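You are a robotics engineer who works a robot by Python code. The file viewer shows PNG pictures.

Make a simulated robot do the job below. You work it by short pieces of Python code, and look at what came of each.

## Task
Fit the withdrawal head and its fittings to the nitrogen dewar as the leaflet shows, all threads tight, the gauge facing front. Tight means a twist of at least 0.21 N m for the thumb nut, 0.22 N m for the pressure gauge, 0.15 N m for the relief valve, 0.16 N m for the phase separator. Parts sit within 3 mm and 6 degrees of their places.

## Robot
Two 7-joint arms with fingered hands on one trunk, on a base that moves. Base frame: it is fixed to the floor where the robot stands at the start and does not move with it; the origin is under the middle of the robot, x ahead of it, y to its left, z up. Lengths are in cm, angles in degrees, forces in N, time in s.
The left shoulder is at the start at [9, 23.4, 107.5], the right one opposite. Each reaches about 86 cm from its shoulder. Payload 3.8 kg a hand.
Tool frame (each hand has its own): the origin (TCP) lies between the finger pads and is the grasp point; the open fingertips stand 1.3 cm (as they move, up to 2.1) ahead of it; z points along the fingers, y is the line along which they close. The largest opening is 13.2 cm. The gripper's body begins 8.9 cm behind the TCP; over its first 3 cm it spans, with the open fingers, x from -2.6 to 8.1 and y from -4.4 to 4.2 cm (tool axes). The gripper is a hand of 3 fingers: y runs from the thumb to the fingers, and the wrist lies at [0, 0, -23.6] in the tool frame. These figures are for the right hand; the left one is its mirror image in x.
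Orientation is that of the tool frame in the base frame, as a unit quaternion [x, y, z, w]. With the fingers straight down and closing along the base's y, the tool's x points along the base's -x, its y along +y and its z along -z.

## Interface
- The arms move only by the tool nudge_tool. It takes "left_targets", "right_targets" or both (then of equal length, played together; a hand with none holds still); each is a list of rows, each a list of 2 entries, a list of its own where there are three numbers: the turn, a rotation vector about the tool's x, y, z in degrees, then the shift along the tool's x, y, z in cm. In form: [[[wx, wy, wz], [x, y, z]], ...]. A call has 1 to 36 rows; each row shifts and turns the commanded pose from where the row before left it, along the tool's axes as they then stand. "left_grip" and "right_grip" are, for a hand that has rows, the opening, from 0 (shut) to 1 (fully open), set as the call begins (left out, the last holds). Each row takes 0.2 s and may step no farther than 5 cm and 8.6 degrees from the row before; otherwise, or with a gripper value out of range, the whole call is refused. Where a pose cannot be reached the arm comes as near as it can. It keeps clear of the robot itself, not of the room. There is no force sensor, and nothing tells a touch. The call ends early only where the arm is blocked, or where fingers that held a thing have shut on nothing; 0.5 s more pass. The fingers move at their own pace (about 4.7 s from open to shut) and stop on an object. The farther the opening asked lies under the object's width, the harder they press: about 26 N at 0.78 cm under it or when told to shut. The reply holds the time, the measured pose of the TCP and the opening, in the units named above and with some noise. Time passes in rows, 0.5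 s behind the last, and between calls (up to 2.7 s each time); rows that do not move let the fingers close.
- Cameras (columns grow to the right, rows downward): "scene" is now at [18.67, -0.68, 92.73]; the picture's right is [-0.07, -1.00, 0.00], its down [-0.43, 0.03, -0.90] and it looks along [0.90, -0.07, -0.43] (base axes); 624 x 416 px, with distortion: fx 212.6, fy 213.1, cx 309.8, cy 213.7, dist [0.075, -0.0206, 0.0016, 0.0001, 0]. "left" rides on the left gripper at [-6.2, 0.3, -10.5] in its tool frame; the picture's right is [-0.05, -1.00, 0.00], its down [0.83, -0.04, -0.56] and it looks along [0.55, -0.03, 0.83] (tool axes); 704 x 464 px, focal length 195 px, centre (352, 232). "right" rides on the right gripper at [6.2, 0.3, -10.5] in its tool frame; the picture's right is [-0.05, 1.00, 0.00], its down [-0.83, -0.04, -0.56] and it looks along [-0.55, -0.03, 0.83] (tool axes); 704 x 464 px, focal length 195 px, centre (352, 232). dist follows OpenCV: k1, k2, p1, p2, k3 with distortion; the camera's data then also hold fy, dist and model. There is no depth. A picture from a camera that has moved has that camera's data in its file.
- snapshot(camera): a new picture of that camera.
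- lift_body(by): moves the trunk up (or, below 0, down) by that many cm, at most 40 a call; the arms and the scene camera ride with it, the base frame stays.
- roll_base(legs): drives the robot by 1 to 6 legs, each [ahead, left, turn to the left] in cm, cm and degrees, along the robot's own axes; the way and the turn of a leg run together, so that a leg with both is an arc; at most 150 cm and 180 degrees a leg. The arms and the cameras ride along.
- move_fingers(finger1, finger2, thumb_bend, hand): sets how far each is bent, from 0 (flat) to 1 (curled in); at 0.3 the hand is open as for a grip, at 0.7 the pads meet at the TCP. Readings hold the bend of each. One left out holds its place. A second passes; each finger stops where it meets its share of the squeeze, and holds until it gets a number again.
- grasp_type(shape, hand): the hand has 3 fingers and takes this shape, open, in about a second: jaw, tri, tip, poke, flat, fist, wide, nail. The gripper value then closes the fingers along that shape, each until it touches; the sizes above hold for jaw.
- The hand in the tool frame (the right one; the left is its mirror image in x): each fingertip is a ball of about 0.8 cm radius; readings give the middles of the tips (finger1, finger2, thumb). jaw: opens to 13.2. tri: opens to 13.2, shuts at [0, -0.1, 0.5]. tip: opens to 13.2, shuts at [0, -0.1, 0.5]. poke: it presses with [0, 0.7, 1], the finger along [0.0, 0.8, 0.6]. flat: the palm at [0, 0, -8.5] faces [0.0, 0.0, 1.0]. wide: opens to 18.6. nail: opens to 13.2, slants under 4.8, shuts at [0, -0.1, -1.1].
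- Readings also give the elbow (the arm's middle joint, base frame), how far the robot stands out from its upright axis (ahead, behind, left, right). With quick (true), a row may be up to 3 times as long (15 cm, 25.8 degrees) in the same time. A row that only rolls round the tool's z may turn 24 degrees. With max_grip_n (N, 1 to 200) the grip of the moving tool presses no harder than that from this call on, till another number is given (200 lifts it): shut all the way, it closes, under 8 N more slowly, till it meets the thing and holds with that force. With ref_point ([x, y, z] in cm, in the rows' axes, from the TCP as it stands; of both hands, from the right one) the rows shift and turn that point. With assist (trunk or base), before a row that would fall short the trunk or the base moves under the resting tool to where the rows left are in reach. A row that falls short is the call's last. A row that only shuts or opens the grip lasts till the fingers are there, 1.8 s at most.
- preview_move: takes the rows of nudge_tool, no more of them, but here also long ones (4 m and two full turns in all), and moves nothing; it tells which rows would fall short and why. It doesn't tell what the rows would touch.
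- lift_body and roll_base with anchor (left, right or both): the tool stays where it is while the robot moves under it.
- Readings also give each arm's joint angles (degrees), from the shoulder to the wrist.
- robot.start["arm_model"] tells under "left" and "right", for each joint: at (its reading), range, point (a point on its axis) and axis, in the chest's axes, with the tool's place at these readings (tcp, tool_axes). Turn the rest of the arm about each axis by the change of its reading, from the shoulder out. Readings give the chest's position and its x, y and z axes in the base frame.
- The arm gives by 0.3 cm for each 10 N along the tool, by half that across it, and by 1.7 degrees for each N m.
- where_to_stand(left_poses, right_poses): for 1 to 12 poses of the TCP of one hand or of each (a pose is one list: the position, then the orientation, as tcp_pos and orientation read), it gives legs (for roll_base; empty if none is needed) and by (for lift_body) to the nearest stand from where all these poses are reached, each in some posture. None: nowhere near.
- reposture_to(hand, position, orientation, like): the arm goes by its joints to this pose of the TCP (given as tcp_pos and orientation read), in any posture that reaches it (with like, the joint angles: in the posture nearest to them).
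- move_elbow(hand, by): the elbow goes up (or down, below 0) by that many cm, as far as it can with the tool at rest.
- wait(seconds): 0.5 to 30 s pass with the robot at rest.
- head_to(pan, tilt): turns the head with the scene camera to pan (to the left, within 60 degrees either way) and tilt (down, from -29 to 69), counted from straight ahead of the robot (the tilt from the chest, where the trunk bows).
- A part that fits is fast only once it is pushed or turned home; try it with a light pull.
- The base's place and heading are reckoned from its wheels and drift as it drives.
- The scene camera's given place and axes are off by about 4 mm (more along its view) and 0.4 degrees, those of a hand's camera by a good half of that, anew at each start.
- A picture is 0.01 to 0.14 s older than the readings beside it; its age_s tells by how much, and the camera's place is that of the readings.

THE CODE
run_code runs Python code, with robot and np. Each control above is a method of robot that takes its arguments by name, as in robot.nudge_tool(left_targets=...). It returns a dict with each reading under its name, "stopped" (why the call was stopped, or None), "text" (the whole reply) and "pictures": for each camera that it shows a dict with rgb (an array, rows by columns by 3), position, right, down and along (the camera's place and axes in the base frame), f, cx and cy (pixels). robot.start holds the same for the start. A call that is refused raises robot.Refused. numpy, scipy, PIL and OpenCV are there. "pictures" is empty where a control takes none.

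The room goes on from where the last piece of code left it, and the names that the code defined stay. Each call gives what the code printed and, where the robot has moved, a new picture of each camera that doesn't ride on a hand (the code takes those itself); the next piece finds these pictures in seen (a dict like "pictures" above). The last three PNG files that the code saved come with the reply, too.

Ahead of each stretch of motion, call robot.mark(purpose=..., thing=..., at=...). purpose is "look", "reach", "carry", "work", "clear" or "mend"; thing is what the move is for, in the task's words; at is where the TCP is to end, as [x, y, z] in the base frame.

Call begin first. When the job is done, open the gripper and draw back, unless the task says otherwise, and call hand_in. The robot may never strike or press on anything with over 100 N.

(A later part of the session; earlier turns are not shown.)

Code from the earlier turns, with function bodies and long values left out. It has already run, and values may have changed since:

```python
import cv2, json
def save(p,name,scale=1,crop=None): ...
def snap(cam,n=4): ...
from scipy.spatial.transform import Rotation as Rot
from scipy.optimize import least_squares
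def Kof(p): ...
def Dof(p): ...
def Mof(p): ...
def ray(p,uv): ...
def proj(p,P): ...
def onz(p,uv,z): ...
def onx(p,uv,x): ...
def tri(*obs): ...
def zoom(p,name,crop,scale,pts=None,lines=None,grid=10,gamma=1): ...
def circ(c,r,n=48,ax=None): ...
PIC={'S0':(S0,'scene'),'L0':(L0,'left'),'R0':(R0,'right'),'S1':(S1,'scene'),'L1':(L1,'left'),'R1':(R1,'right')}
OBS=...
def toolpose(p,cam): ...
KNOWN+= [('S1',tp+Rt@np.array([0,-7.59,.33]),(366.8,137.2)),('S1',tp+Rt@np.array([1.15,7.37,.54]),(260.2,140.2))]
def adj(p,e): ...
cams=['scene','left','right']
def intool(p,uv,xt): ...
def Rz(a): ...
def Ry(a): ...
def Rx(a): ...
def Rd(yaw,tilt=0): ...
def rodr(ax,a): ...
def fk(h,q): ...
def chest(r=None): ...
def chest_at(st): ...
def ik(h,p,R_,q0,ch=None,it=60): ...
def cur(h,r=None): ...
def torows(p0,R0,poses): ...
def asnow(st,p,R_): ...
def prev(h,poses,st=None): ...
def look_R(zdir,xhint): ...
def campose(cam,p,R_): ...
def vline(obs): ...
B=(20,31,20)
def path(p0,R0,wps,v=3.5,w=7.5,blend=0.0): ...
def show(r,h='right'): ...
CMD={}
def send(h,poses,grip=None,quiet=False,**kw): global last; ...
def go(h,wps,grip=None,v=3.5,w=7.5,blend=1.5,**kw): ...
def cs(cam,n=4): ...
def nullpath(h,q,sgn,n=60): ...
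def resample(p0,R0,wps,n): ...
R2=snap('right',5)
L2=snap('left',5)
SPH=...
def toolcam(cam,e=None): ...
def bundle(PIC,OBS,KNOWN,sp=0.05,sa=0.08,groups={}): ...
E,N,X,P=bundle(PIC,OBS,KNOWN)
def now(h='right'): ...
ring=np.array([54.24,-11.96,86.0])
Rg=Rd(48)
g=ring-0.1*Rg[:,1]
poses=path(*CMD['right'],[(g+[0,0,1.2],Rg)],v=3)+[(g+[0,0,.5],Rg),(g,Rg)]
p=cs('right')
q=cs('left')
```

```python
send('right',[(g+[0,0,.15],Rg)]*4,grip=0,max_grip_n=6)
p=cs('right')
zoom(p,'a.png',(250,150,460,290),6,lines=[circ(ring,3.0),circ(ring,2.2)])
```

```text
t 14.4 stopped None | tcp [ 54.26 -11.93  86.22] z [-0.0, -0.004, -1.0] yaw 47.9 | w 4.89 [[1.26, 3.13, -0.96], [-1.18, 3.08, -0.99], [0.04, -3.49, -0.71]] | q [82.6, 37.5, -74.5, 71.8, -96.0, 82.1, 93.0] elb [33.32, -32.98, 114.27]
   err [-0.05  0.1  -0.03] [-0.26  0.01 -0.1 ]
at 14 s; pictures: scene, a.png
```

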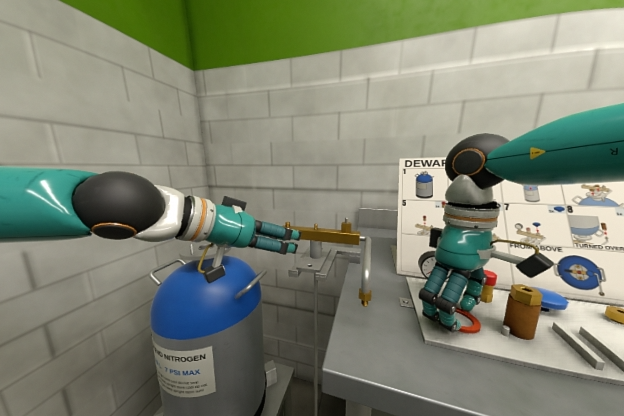

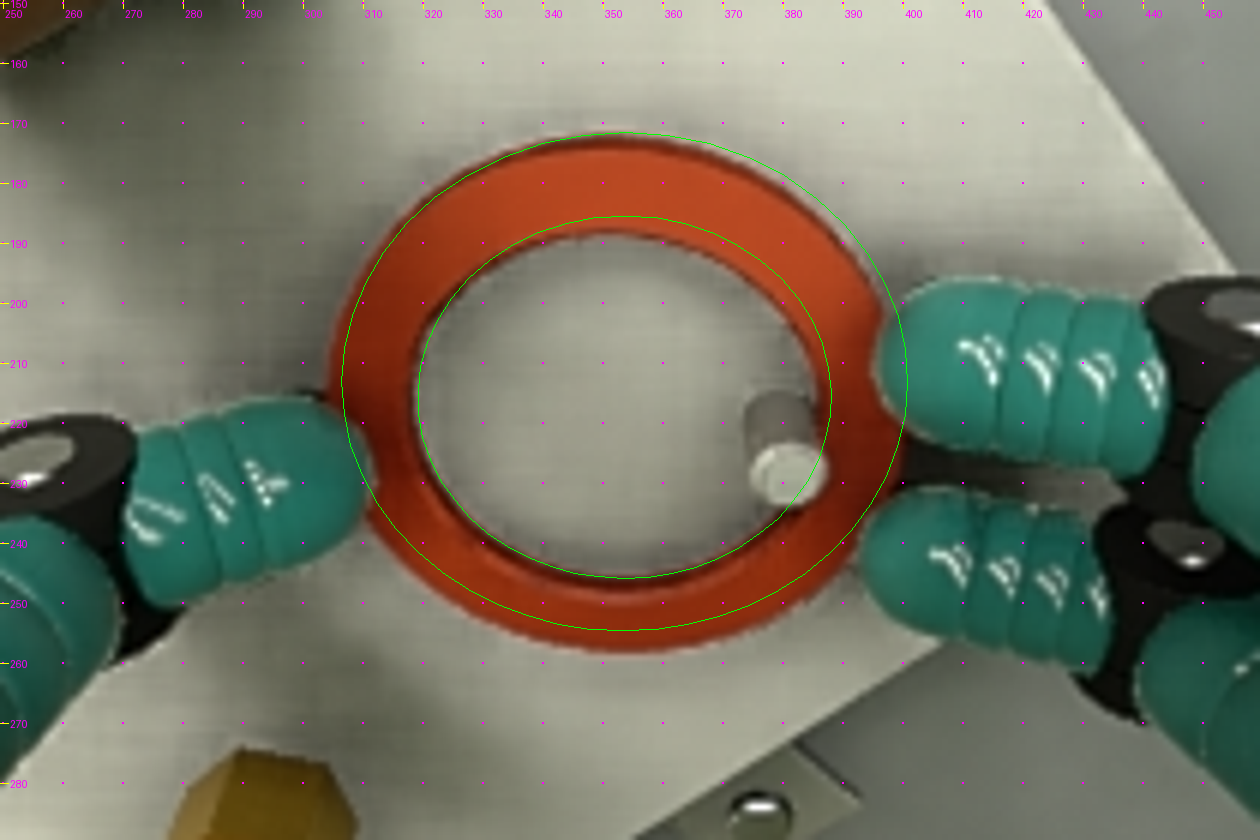

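```python
robot.mark(purpose='carry',thing='gasket',at=[68.2,46.1,87.6])
g0=g+[0,0,.15]
poses=[(g0+[0,0,.8*i],Rg) for i in range(1,4)]
poses+=path(*poses[-1],[(g0+[0,0,10],Rg),([52,-8,104],Rd(15))],blend=1.5)
send('right',poses)
p=cs('right')
zoom(p,'a.png',(250,150,460,290),6)
robot.mark(purpose='clear',thing='left elbow, away from the wall',at=CMD['left'][0].round(1).tolist())
last=robot.move_elbow(hand='left',by=-20);print(last['text'])
```

```text
t 17.1 stopped None | tcp [ 51.95  -7.94 103.82] z [-0.001, -0.004, -1.0] yaw 15.06 | w 4.75 [[1.26, 3.13, -0.96], [-1.18, 3.08, -0.99], [-0.05, -3.5, -0.96]] | q [97.9, 39.7, -68.0, 77.0, -85.5, 97.5, 133.2] elb [33.88, -31.42, 123.39]
   err [-0.05  0.06 -0.18] [-0.24  0.08  0.06]
t: 19.2
left_tcp_pos: [55.22, 16.08, 96.3]
left_orientation: [0.795, -0.241, 0.533, 0.161]
left_gripper_width: 1.64
left_shape: jaw
left_bend: [0.66, 0.66, 0.65]
left_fingertips: [[-1.21, 1.54, 0.47], [1.2, 1.51, 0.53], [0.0, -1.73, 0.39]]
left_joint angles: [22.8, 16.7, 3.2, 115.6, 42.2, -64.6, -108.2]
left_elbow: [12.58, 32.46, 88.57]
right_tcp_pos: [51.94, -7.94, 103.84]
right_orientation: [-0.131, 0.991, -0.003, -0.001]
right_gripper_width: 4.75
right_shape: nail
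right_bend: [0.6, 0.6, 0.42]
right_fingertips: [[1.16, 3.08, -1.13], [-1.13, 3.02, -1.08], [-0.07, -3.53, -0.74]]
right_joint angles: [97.9, 39.8, -68.0, 77.1, -85.5, 97.6, 133.2]
right_elbow: [33.88, -31.42, 123.39]
trunk travel left (down, up): [-47.8, 0.3]
robot x, y, heading: [0.33, -0.12, -0.1]
stands out: [57.9, 28.0, 38.7, 38.2]
chest position: [-1.49, 0.05, 118.06]
chest axes: [[0.9905, 0.0, -0.1373], [0.0, 1.0, -0.0002], [0.1373, 0.0002, 0.9905]]
head pan, tilt: [15.0, 12.1]
at 19 s; pictures: scene, a.png
```

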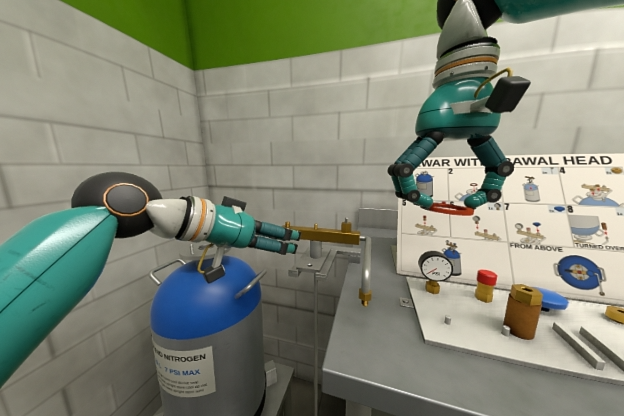

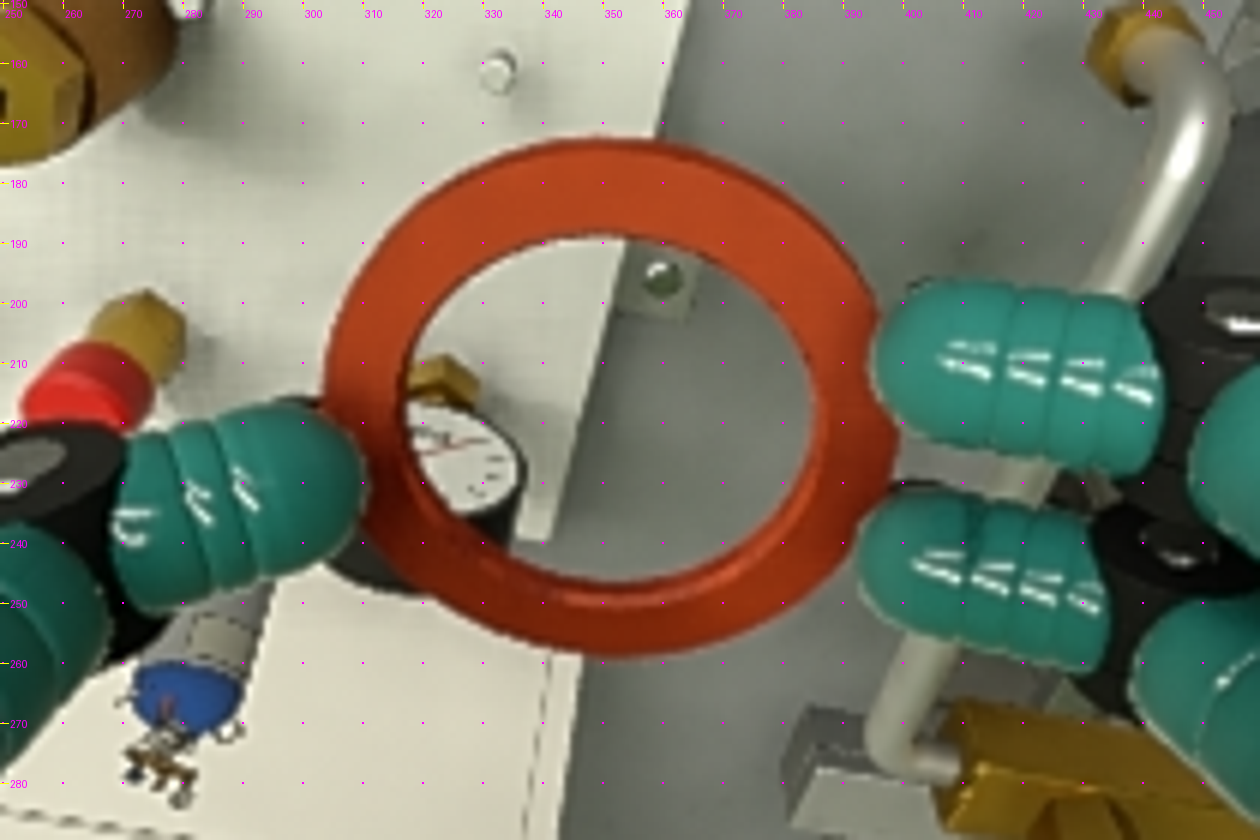

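```python
def leg_to(st):
    b=last['robot x, y, heading'];th=np.radians(st[2]-b[2]);d=Rz(-b[2])[:2,:2]@np.array([st[0]-b[0],st[1]-b[1]])
    V=np.eye(2) if abs(th)<1e-4 else np.array([[np.sin(th),-(1-np.cos(th))],[1-np.cos(th),np.sin(th)]])/th
    a=np.linalg.solve(V,d);return [float(a[0]),float(a[1]),float(np.degrees(th))]
print(leg_to(B))
robot.mark(purpose='carry',thing='gasket',at=[68.2,46.1,87.6])
last=robot.roll_base(legs=[leg_to(B)]);print(last['text'])
last=robot.head_to(pan=-22,tilt=30)
```

```text
[24.878704584123934, 27.39342111676083, 20.1]
t: 22.5
left_tcp_pos: [65.8, 64.44, 96.36]
left_orientation: [0.825, -0.1, 0.553, 0.066]
left_gripper_width: 1.64
left_shape: jaw
left_bend: [0.66, 0.66, 0.65]
left_fingertips: [[-1.21, 1.54, 0.47], [1.2, 1.51, 0.53], [0.0, -1.73, 0.39]]
left_joint angles: [22.9, 16.8, 3.1, 115.6, 42.1, -64.6, -108.0]
left_elbow: [19.89, 65.73, 88.48]
right_tcp_pos: [70.87, 40.75, 103.83]
right_orientation: [-0.302, 0.953, -0.001, -0.001]
right_gripper_width: 4.75
right_shape: nail
right_bend: [0.6, 0.6, 0.42]
right_fingertips: [[1.16, 3.08, -1.13], [-1.13, 3.02, -1.08], [-0.07, -3.53, -0.74]]
right_joint angles: [97.9, 39.7, -68.0, 77.0, -85.5, 97.6, 133.2]
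right_elbow: [61.99, 12.64, 123.34]
trunk travel left (down, up): [-47.8, 0.3]
robot x, y, heading: [18.94, 30.3, 19.7]
stands out: [58.0, 28.0, 38.7, 38.2]
chest position: [17.78, 30.07, 118.16]
chest axes: [[0.9309, 0.3383, -0.1377], [-0.3416, 0.9398, -0.0003], [0.1293, 0.0473, 0.9905]]
head pan, tilt: [15.0, 12.1]
at 24 s; pictures: scene
```

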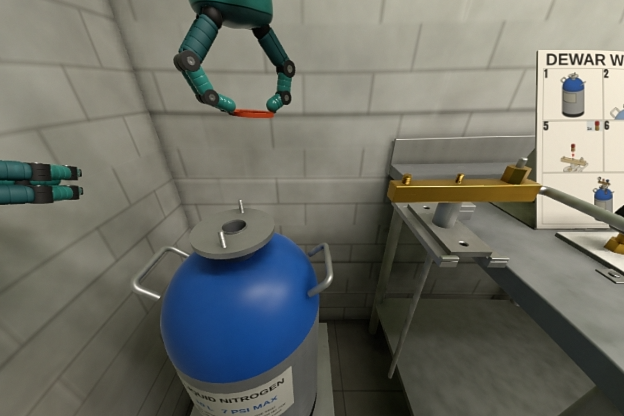

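```python
R3=snap('right',5);S3=snap('scene',6);L3=snap('left',5)
print(now()[0],now('left')[0],last['robot x, y, heading'],S3['position'])
allp=[X[k] for k in ('bstud','fstud','neck','studM','studG','stem','barTL','barBL','barTR','barBR','fhole','plFL','plFR','trayBL')]
zoom(adj(R3,E['right']),'a.png',(0,0,704,400),2.1,pts=allp,grid=0)
zoom(adj(L3,E['left']),'b.png',(0,0,704,400),2.1,pts=allp,grid=0)
zoom(adj(S3,E['scene']),'c.png',(380,145,570,275),7.5,pts=allp)
```

```text
[ 70.92  40.78 103.84] [65.69 64.26 96.35] [18.94, 30.31, 19.7] [ 38.59  33.91 106.35]
at 24 s; pictures: a.png, b.png, c.png
```

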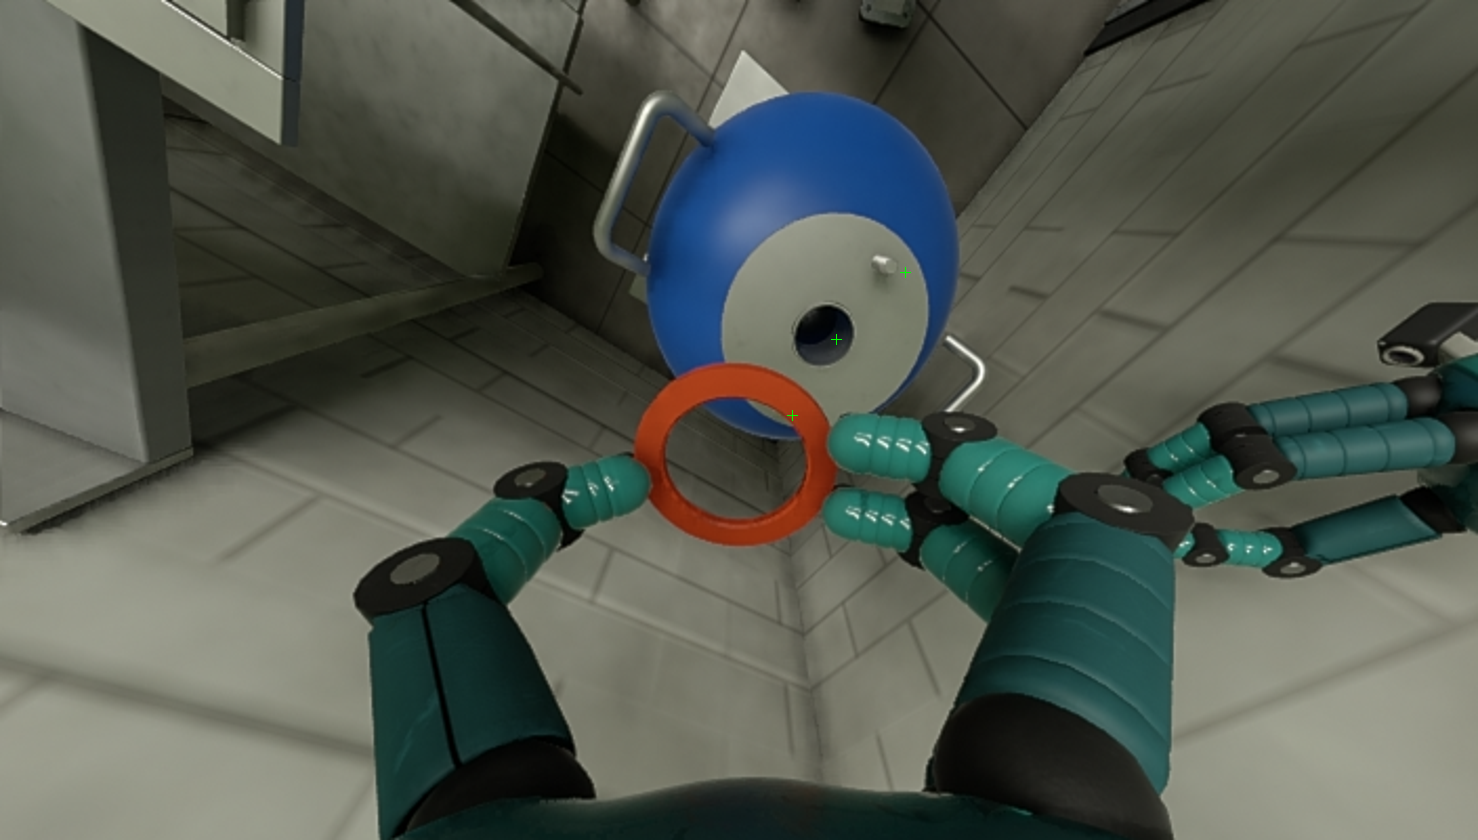

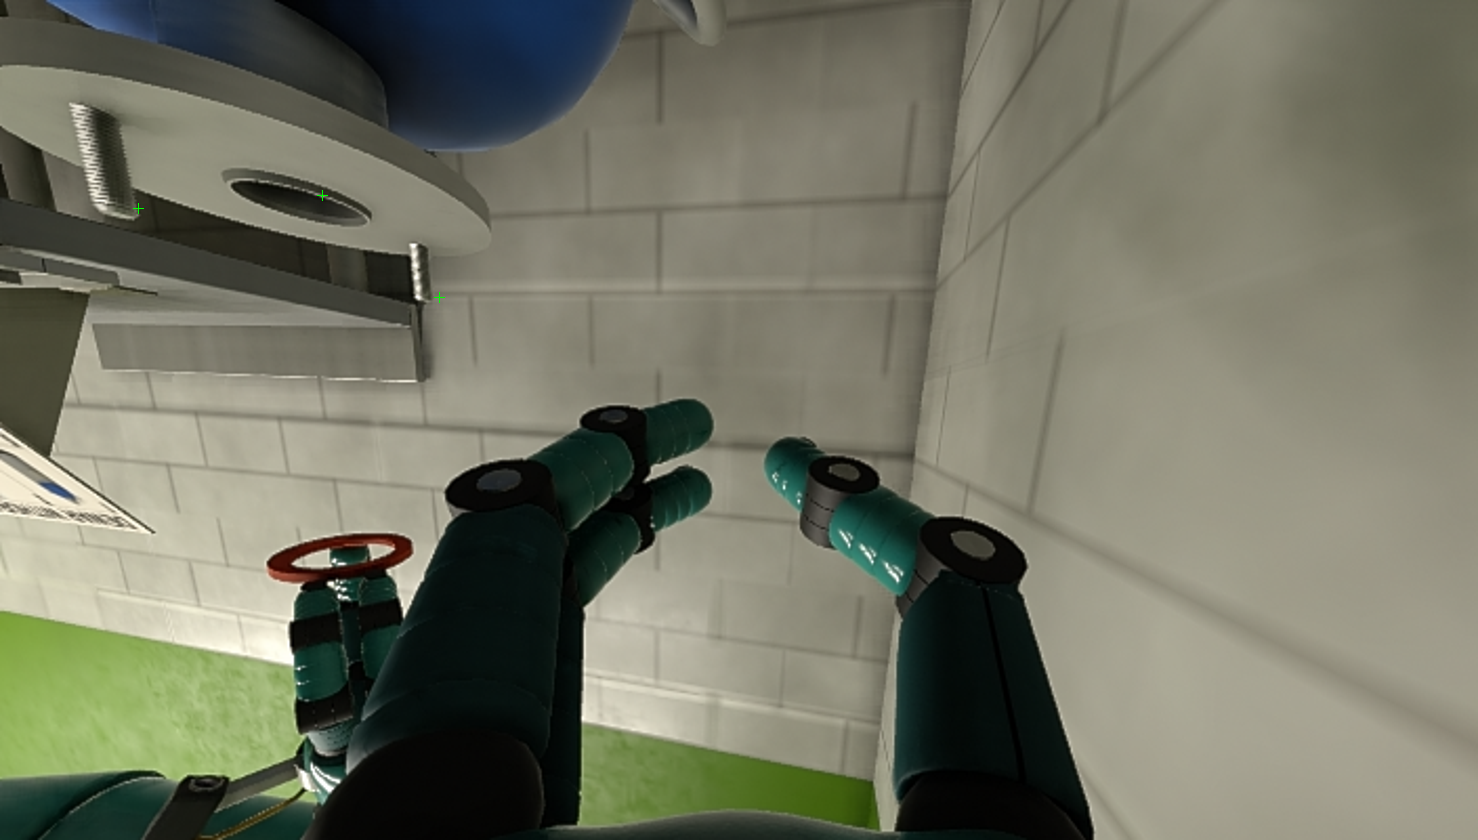

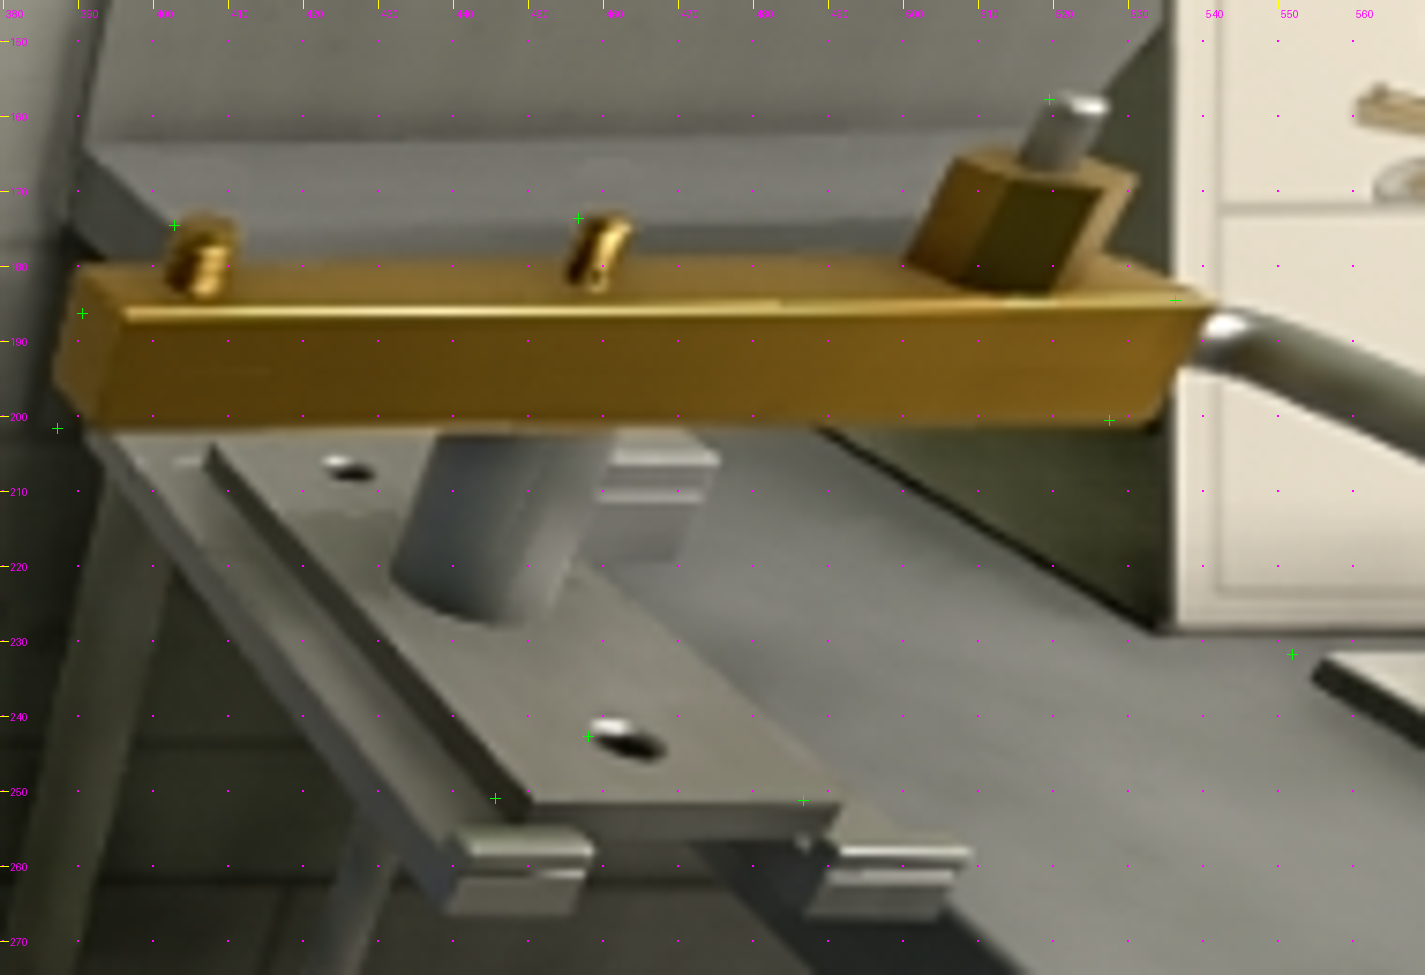

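```python
zoom(R3,'a.png',(335,90,455,200),9)
zoom(L3,'b.png',(20,35,240,160),7)
zoom(S3,'c.png',(180,190,285,270),12)
```

```text
at 24 s; pictures: a.png, b.png, c.png
```

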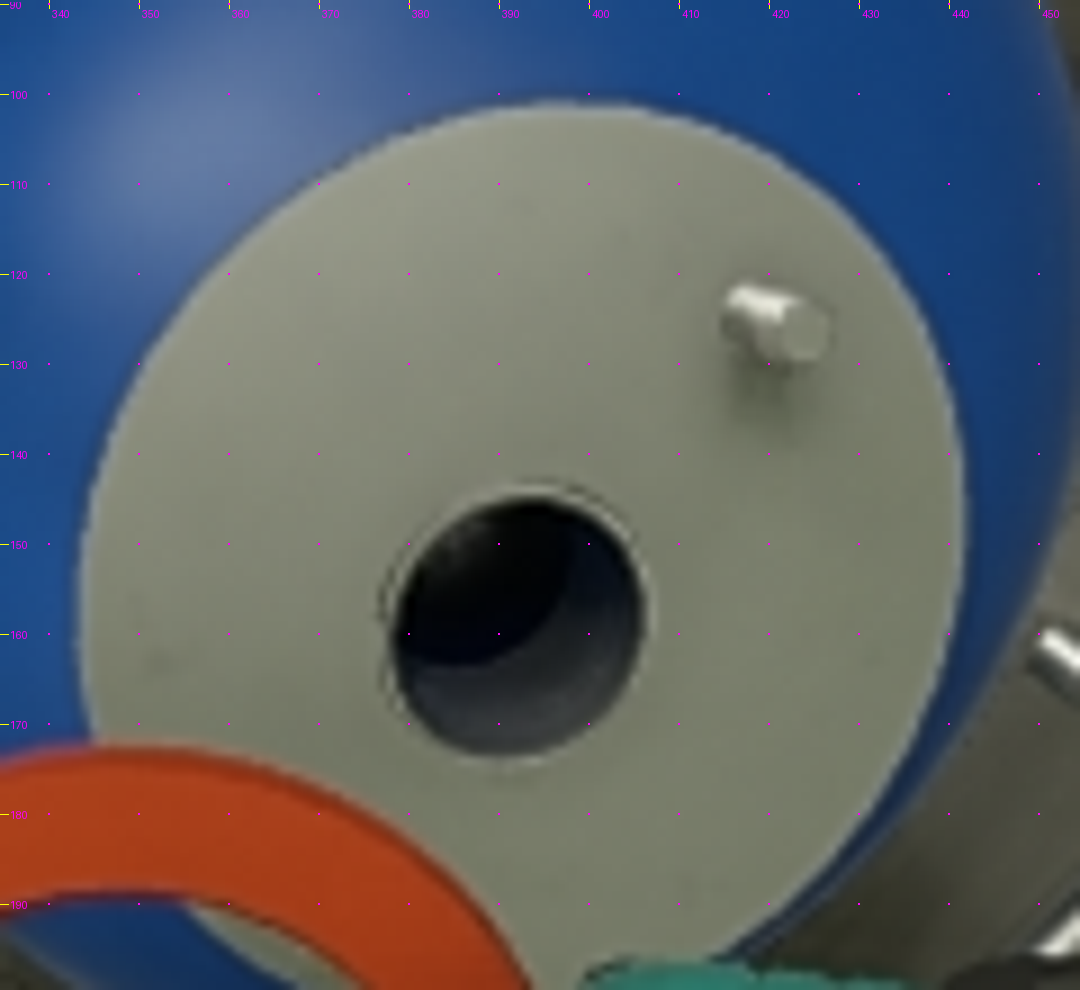

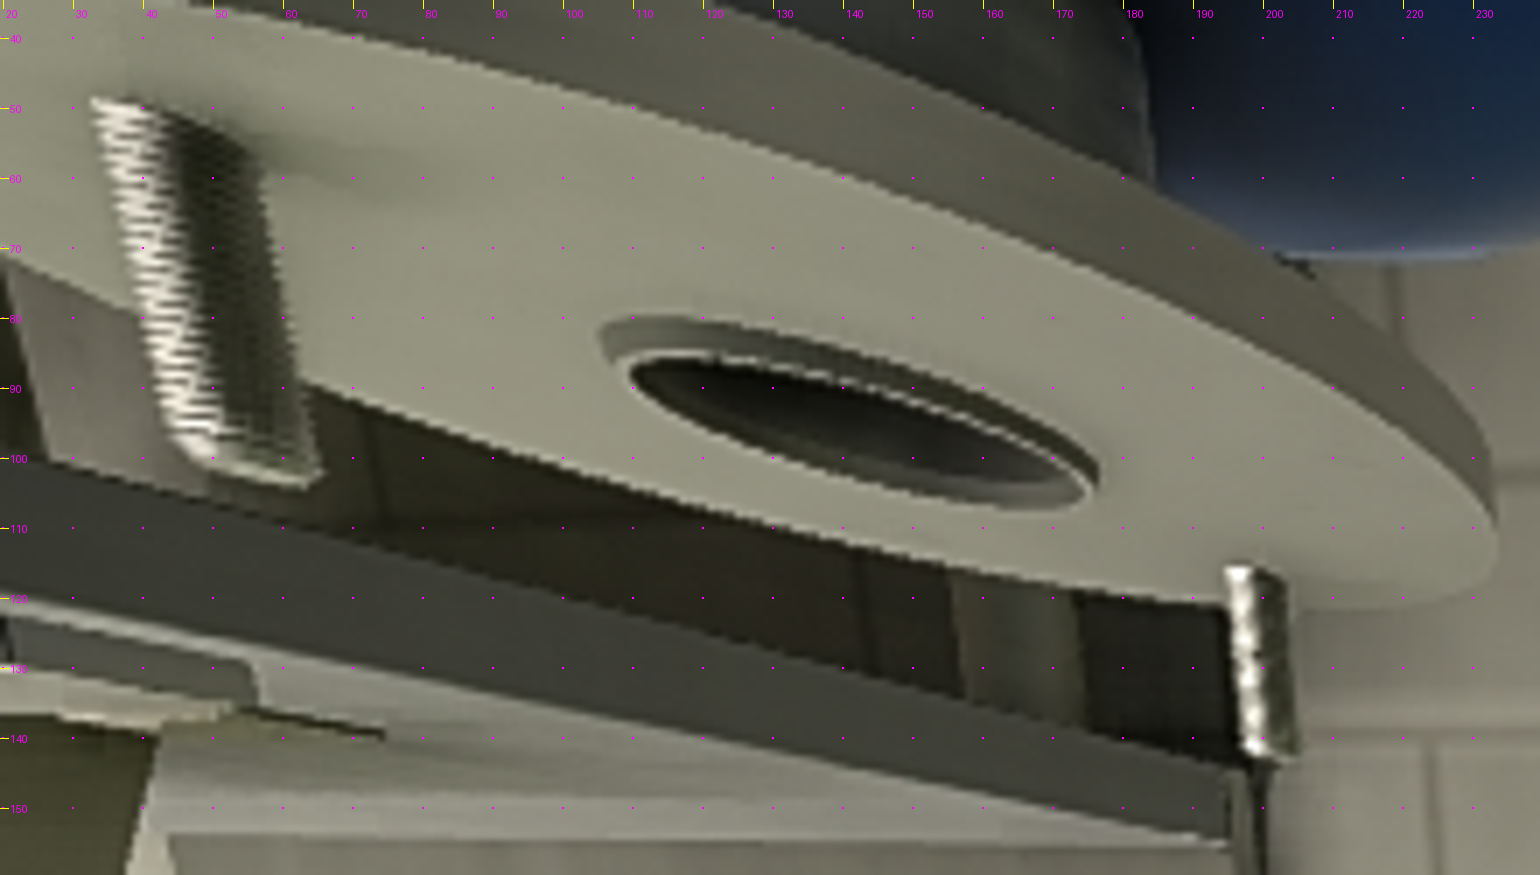

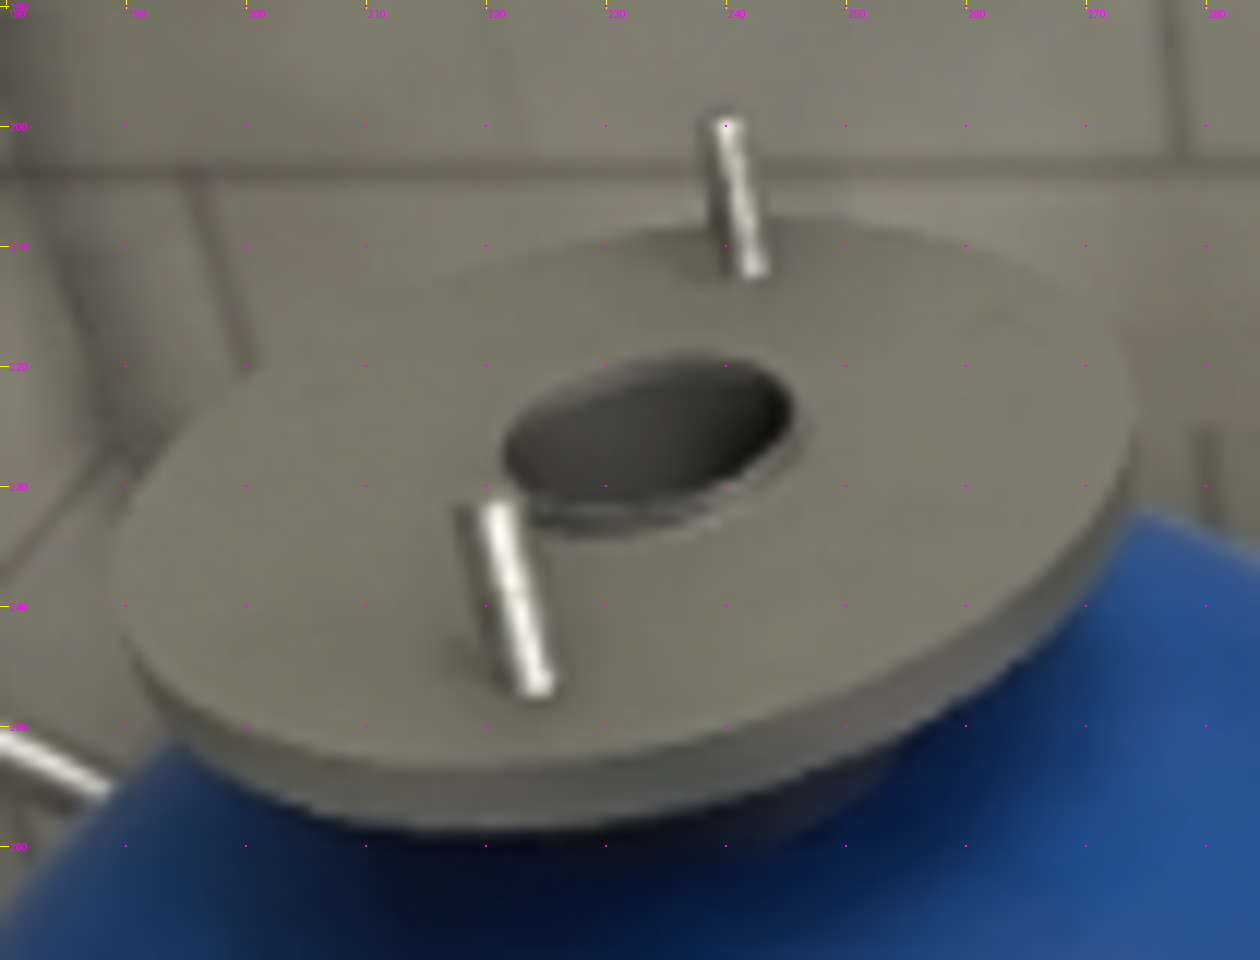

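```python
PIC.update({'R3':(R3,'right'),'L3':(L3,'left'),'S3':(S3,'scene')})
GR={k:'A' for k in ('S0','L0','R0','S1','L1','R1','R2','L2')}
OBS['fstud'].update(R3=(423.8,126.3),L3=(55.5,101.3),S3=(220.0,231.3)); OBS['bstud'].update(L3=(201,142.7),S3=(239.5,199.3))
for n,uv in dict(studG=(407.5,174.7),studM=(460.7,173.8),stem=(524,158),barTL=(395.8,186.3),barBL=(392,202.2),barTR=(542,185),barBR=(533,201),fhole=(463.3,242.8),plFL=(451,251.2),plFR=(492,251.5),trayBL=(556.5,231.8)).items(): OBS[n]['S3']=uv
def circ_center(p,pts,z):
    Q=np.array([onz(p,uv,z)[:2] for uv in pts]);s=least_squares(lambda x:np.linalg.norm(Q-x[:2],axis=1)-x[2],np.r_[Q.mean(0),2]);return s.x,np.abs(s.fun).max()
lip={'R3':[(393,144.7),(401,147.3),(406.3,158),(402,168.5),(390,173.7),(381,169.5),(378.3,160),(383,149.3)],'L3':[(109.3,87.7),(120,85.7),(140,89),(160,95.3),(174.3,104.5),(165,107.3),(145,104),(125,97)],'S3':[(221.3,227),(228,221),(237,218.9),(245.7,223.5),(240,229.3),(230,231.7)]}
OBS['lip']={}
for k,pts in lip.items():
    p=adj(PIC[k][0],E[PIC[k][1]]);c,e=circ_center(p,pts,87.15);print(k,c,e);OBS['lip'][k]=tuple(proj(p,[c[0],c[1],87.15])[0])
OBS['stand']['R3']=(353.3,23.5)
OBS.pop('lipR',None)
E,N,X,P=bundle(PIC,OBS,KNOWN,groups=GR)
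print(E);print(N[-3:])
for n in X: print(n,X[n],np.abs(np.array([proj(P[k],X[n])[0]-uv for k,uv in OBS[n].items()])).max().round(2))
fl={'R3':[(397,100.8),(420,106),(436,123),(442,146),(437,170),(420,193),(370,109.5),(351,129),(343.3,158)],'L3':[(80,42.7),(120,53),(160,66.5),(200,86.5),(233,110),(210,121.5),(170,118),(130,110),(90,99)]}
for z in (86.7,86.8,86.9):
    print(z,[circ_center(P[k],fl[k],z) for k in fl])
```

```text
R3 [68.41 45.31  1.88] 0.02311458283985801
L3 [68.44 44.81  1.95] 0.11621560121712293
S3 [68.3  45.37  1.9 ] 0.04579590230199271
rr [-0.03  0.03] G [[-0.05 -0.49 -0.2 ]] cost 81.0138553299517
{'scene': array([ 0.13, -0.11, -0.9 , -0.45,  0.13,  0.22]), 'left': array([-0.01, -0.14, -0.05, -0.02,  0.21,  0.11]), 'right': array([-0.08,  0.04, -0.08,  0.07, -0.01, -0.01])}
[[ 0.03 -0.03 -0.03  0.05  0.04  0.02]
 [ 0.04 -0.04  0.03  0.02  0.05  0.05]
 [ 0.03 -0.03  0.    0.03  0.03  0.02]]
trayFL [48.78 -7.29 85.63] 0.42
trayFR [ 47.76 -41.17  85.75] 0.59
trayBL [66.62 -7.84 85.63] 0.33
trayBR [ 65.97 -41.86  85.54] 0.16
sep [ 53.98 -20.4   92.54] 0.38
pin1 [ 53.08 -11.34  86.86] 0.68
pin2 [ 52.91 -18.35  86.87] 0.75
nut1 [ 51.96 -37.32  87.36] 0.18
nut2 [ 60.97 -36.82  87.34] 0.19
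gaugec [ 60.96 -11.57  90.93] 0.28
ring [ 54.13 -12.64  86.03] 0.58
fhole [60.32 12.42 88.76] 0.5
plFL [58.78 14.97 88.71] 0.43
plFR [58.65  9.97 88.69] 0.56
studM [65.29 12.28 96.59] 0.41
studG [65.44 19.29 96.59] 0.48
stem [65.01  5.29 98.59] 0.19
barTL [64.45 21.04 95.33] 0.42
barBL [64.43 21.07 93.  ] 0.49
barTR [63.87  2.37 95.3 ] 0.21
barBR [63.81  2.38 93.01] 0.3
bstud [73.19 45.06 89.63] 0.38
fstud [63.28 45.38 89.57] 0.3
neck [68.26 45.3  86.98] 0.25
tabFL [41.23  5.78 84.83] 0.48
spouthex [49.05  1.01 91.32] 0.82
spouttip [48.96  0.98 89.26] 0.16
stand [48.87 26.97 31.02] 0.21
floor1 [20.05 20.7   3.47] 0.12
lip [68.28 45.28 87.23] 0.26
86.7 [(array([68.35, 45.42,  6.69]), np.float64(0.07835977519919002)), (array([68.6 , 44.36,  6.86]), np.float64(0.17813795692549572))]
86.8 [(array([68.34, 45.39,  6.66]), np.float64(0.07807727707892909)), (array([68.41, 44.65,  6.77]), np.float64(0.1758340923511552))]
86.9 [(array([68.33, 45.36,  6.64]), np.float64(0.07779477897864417)), (array([68.23, 44.94,  6.69]), np.float64(0.1735302277820452))]
at 24 s; pictures: none, as the robot has not moved
```

```python
def rays(p,uvs):
    x=cv2.undistortPoints(np.array(uvs,float).reshape(-1,1,2),Kof(p),Dof(p))[:,0]
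    d=np.c_[x,np.ones(len(x))]@Mof(p).T; return np.array(p['position'],float),d/np.linalg.norm(d,axis=1)[:,None]
def contour(feat,thr,box,up=4):
    x0,y0,x1,y1=[int(v) for v in box];x0=max(x0,0);y0=max(y0,0);a=cv2.resize(feat[y0:y1,x0:x1].astype('float32'),None,fx=up,fy=up,interpolation=cv2.INTER_CUBIC)
    cs_,_=cv2.findContours((a>thr).astype('uint8'),cv2.RETR_LIST,cv2.CHAIN_APPROX_NONE)
    c=np.vstack([c[:,0] for c in cs_ if len(c)>10*up])[::up]
    return (c+.5)/up-.5+[x0,y0]
def fitring(ps,c0):
    data=[]
    for p in ps:
        a=np.asarray(p['rgb'],float);ft=a[...,0]-a[...,1];uv=proj(p,circ(c0,3.8));box=np.r_[uv.min(0)-8,uv.max(0)+8]
        sub=ft[max(int(box[1]),0):int(box[3]),max(int(box[0]),0):int(box[2])];thr=0.5*np.median(sub[sub>30])
        data.append(rays(p,contour(ft,thr,box)))
    def f(x):
        R_=Rot.from_rotvec([x[3],x[4],0]).as_matrix();out=[]
        for o,d in data:
            o2=(o-x[:3])@R_;d2=d@R_;best=[]
            for z in np.linspace(-.2,.2,9):
                Q=o2+d2*((z-o2[2])/d2[:,2])[:,None];rr=np.linalg.norm(Q[:,:2],axis=1);nrm=Q[:,:2]/rr[:,None]
                k=1/np.sqrt(1+((d2[:,:2]*nrm).sum(1)/d2[:,2])**2)
                best.append((np.abs(rr-2.575)-.425)*k)
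            out.append(np.min(best,0))
        return np.concatenate(out)
    s=least_squares(f,np.r_[c0,0,0],loss='soft_l1',f_scale=.05);s=least_squares(f,s.x,loss='cauchy',f_scale=.04)
    return s.x[:3],np.degrees(s.x[3:]),np.median(np.abs(s.fun))
tp,Rt=toolpose(R3,'right')
c,tl,e=fitring([P['R3'],P['L3'],P['S3']],tp+[0,0,.2]);print(c,tl,e,Rt.T@(c-tp))
c,tl,e=fitring([adj(R3,E['right'])],tp+[0,0,.2]);print(c,tl,e,Rt.T@(c-tp))
rin=Rt.T@(c-tp)
CMD['right']=now()
lipc=np.array([68.28,45.28,87.23]);Rg=Rd(25)
print(prev('right',[(lipc+[0,0,2.5]-Rg@rin,Rg)]))
```

```text
[ 71.01  40.56 103.83] [4.05 0.49] 0.029620196112678604 [ 0.06 -0.23  0.01]
[ 71.14  40.58 103.71] [4.93 0.4 ] 0.015676941463231887 [-0.06 -0.29  0.14]
every row is in reach
right fingertips at the last pose, as now bent (base frame): [[65.7, 47.7, 91.0], [67.9, 48.7, 91.0], [69.6, 42.3, 90.7]]
at 24 s; pictures: scene
```

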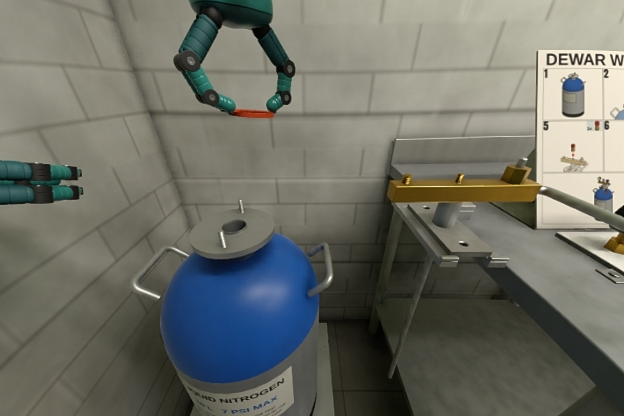

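```python
rin=np.array([0.04,-0.25,0.03])
Rg=Rot.from_rotvec(np.radians([-4.0,-.45,0])).as_matrix()@Rt
go('right',[(lipc+[0,0,6]-Rg@rin,Rg),(lipc+[0,0,1.2]-Rg@rin,Rg)],v=3)
```

```text
t 25.7 stopped None | tcp [68.11 45.44 88.38] z [0.01, -0.077, -0.997] yaw 35.13 | w 4.75 [[1.16, 3.08, -1.13], [-1.13, 3.02, -1.08], [-0.07, -3.53, -0.74]] | q [89.2, 25.9, -76.9, 70.1, -95.2, 87.3, 137.0] elb [60.77, 18.49, 115.98]
   err [-0.06 -0.07 -0.06] [-0.14  0.08 -0.07]
at 26 s; pictures: scene
```

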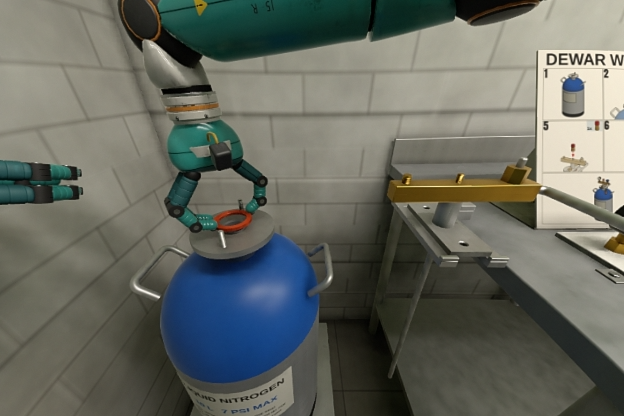

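```python
p,q,s=cs('right'),cs('left'),cs('scene')
print(now()[0],CMD['right'][0])
c,tl,e=fitring([p,q,s],lipc+[0,0,1.2]);print(c,tl,e)
ls=[circ(lipc,1.9),circ(c+[0,0,.2],3.0)]
zoom(p,'a.png',(270,130,450,280),7,lines=ls,pts=[X['fstud'],X['bstud']])
zoom(q,'b.png',(20,45,240,170),7,lines=ls,pts=[X['fstud'],X['bstud']])
zoom(s,'c.png',(180,180,285,260),12,lines=ls,pts=[X['fstud'],X['bstud']])
```

```text
[68.12 45.56 88.52] [68.17 45.51 88.44]
[68.35 45.35 88.42] [0.92 0.38] 0.03461622902430128
at 26 s; pictures: a.png, b.png, c.png
```

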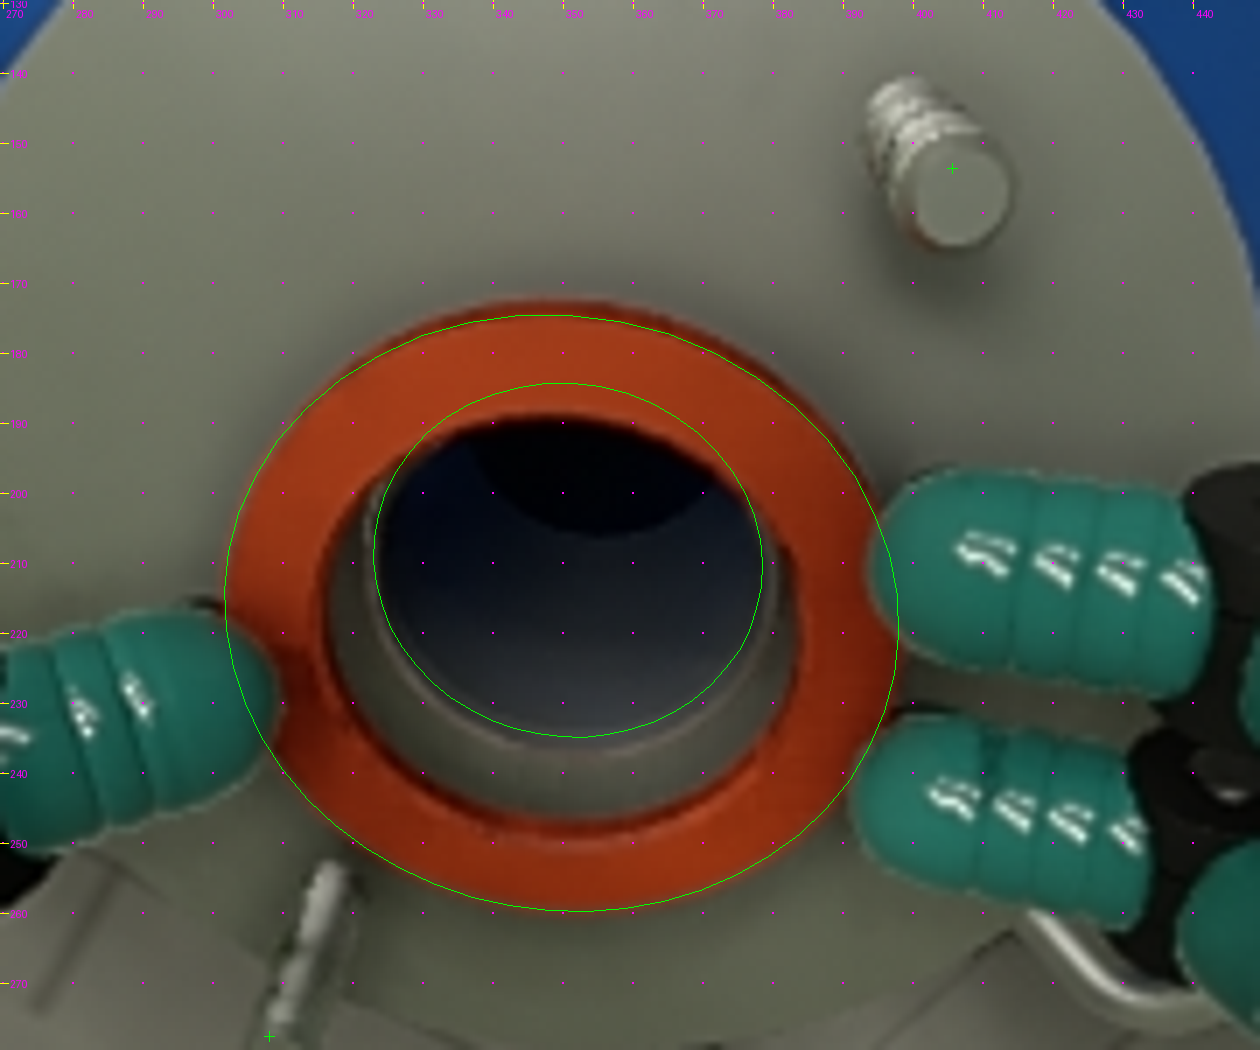

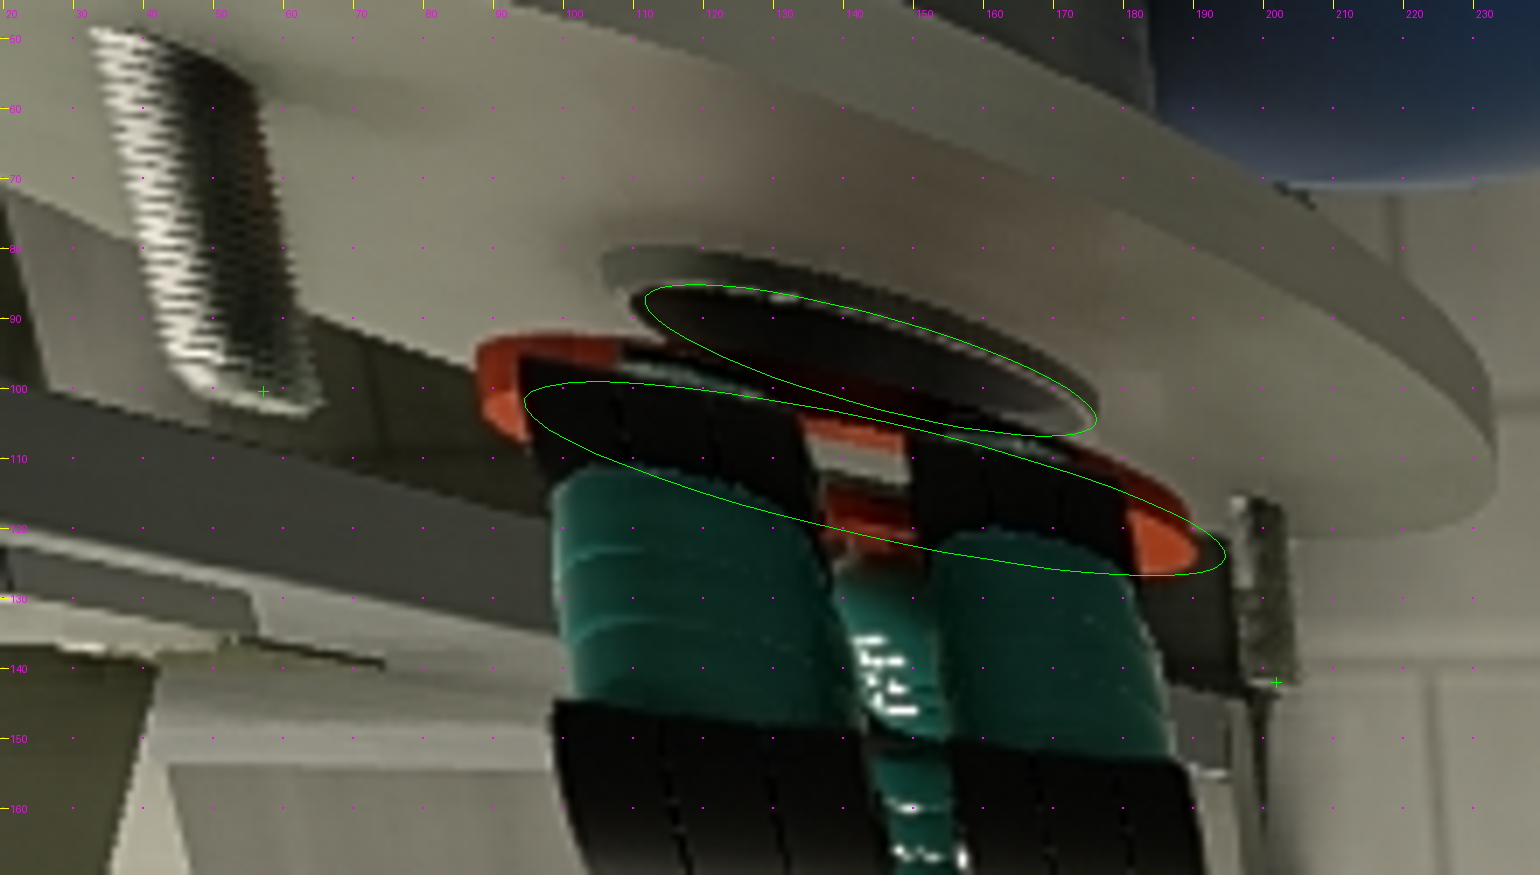

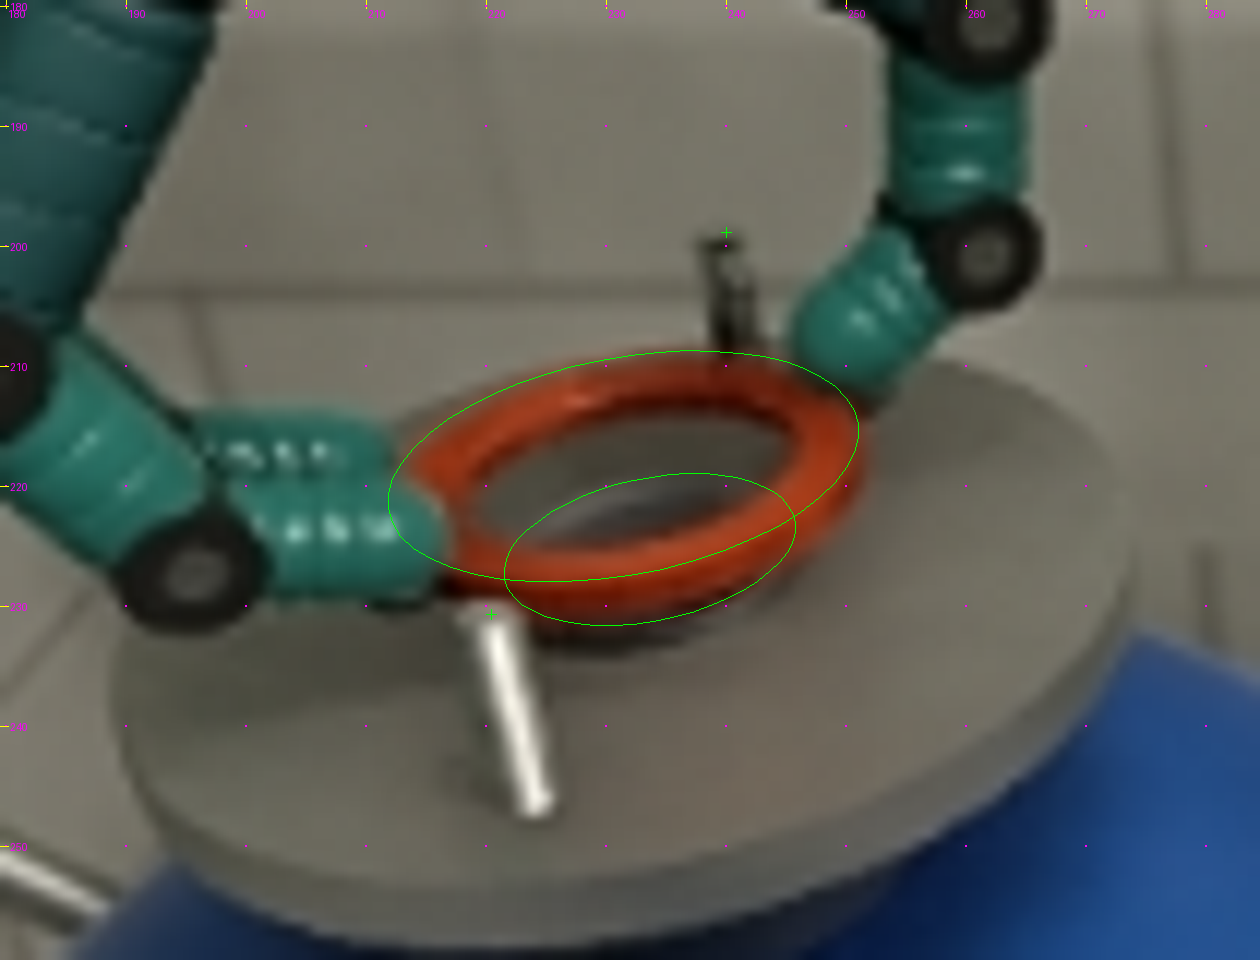

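```python
R4,L4,S4=snap('right'),snap('left'),snap('scene')
c0=CMD['right'][0]+[0.08,0.02,0]
send('right',[(c0+[0,0,-.4],Rg),(c0+[0,0,-.85],Rg),(c0+[0,0,-1.15],Rg)])
p,q,s=cs('right'),cs('left'),cs('scene')
zoom(p,'a.png',(270,130,450,280),7)
zoom(q,'b.png',(20,45,240,170),7)
```

```text
t 26.6 stopped None | tcp [68.08 45.56 87.31] z [0.01, -0.072, -0.997] yaw 35.12 | w 4.75 [[1.16, 3.08, -1.13], [-1.13, 3.02, -1.08], [-0.07, -3.53, -0.74]] | q [88.3, 25.4, -77.3, 69.3, -95.8, 86.3, 136.7] elb [60.56, 18.48, 115.14]
   err [-0.17  0.03  0.02] [ 0.11  0.04 -0.07]
at 27 s; pictures: scene, a.png, b.png
```

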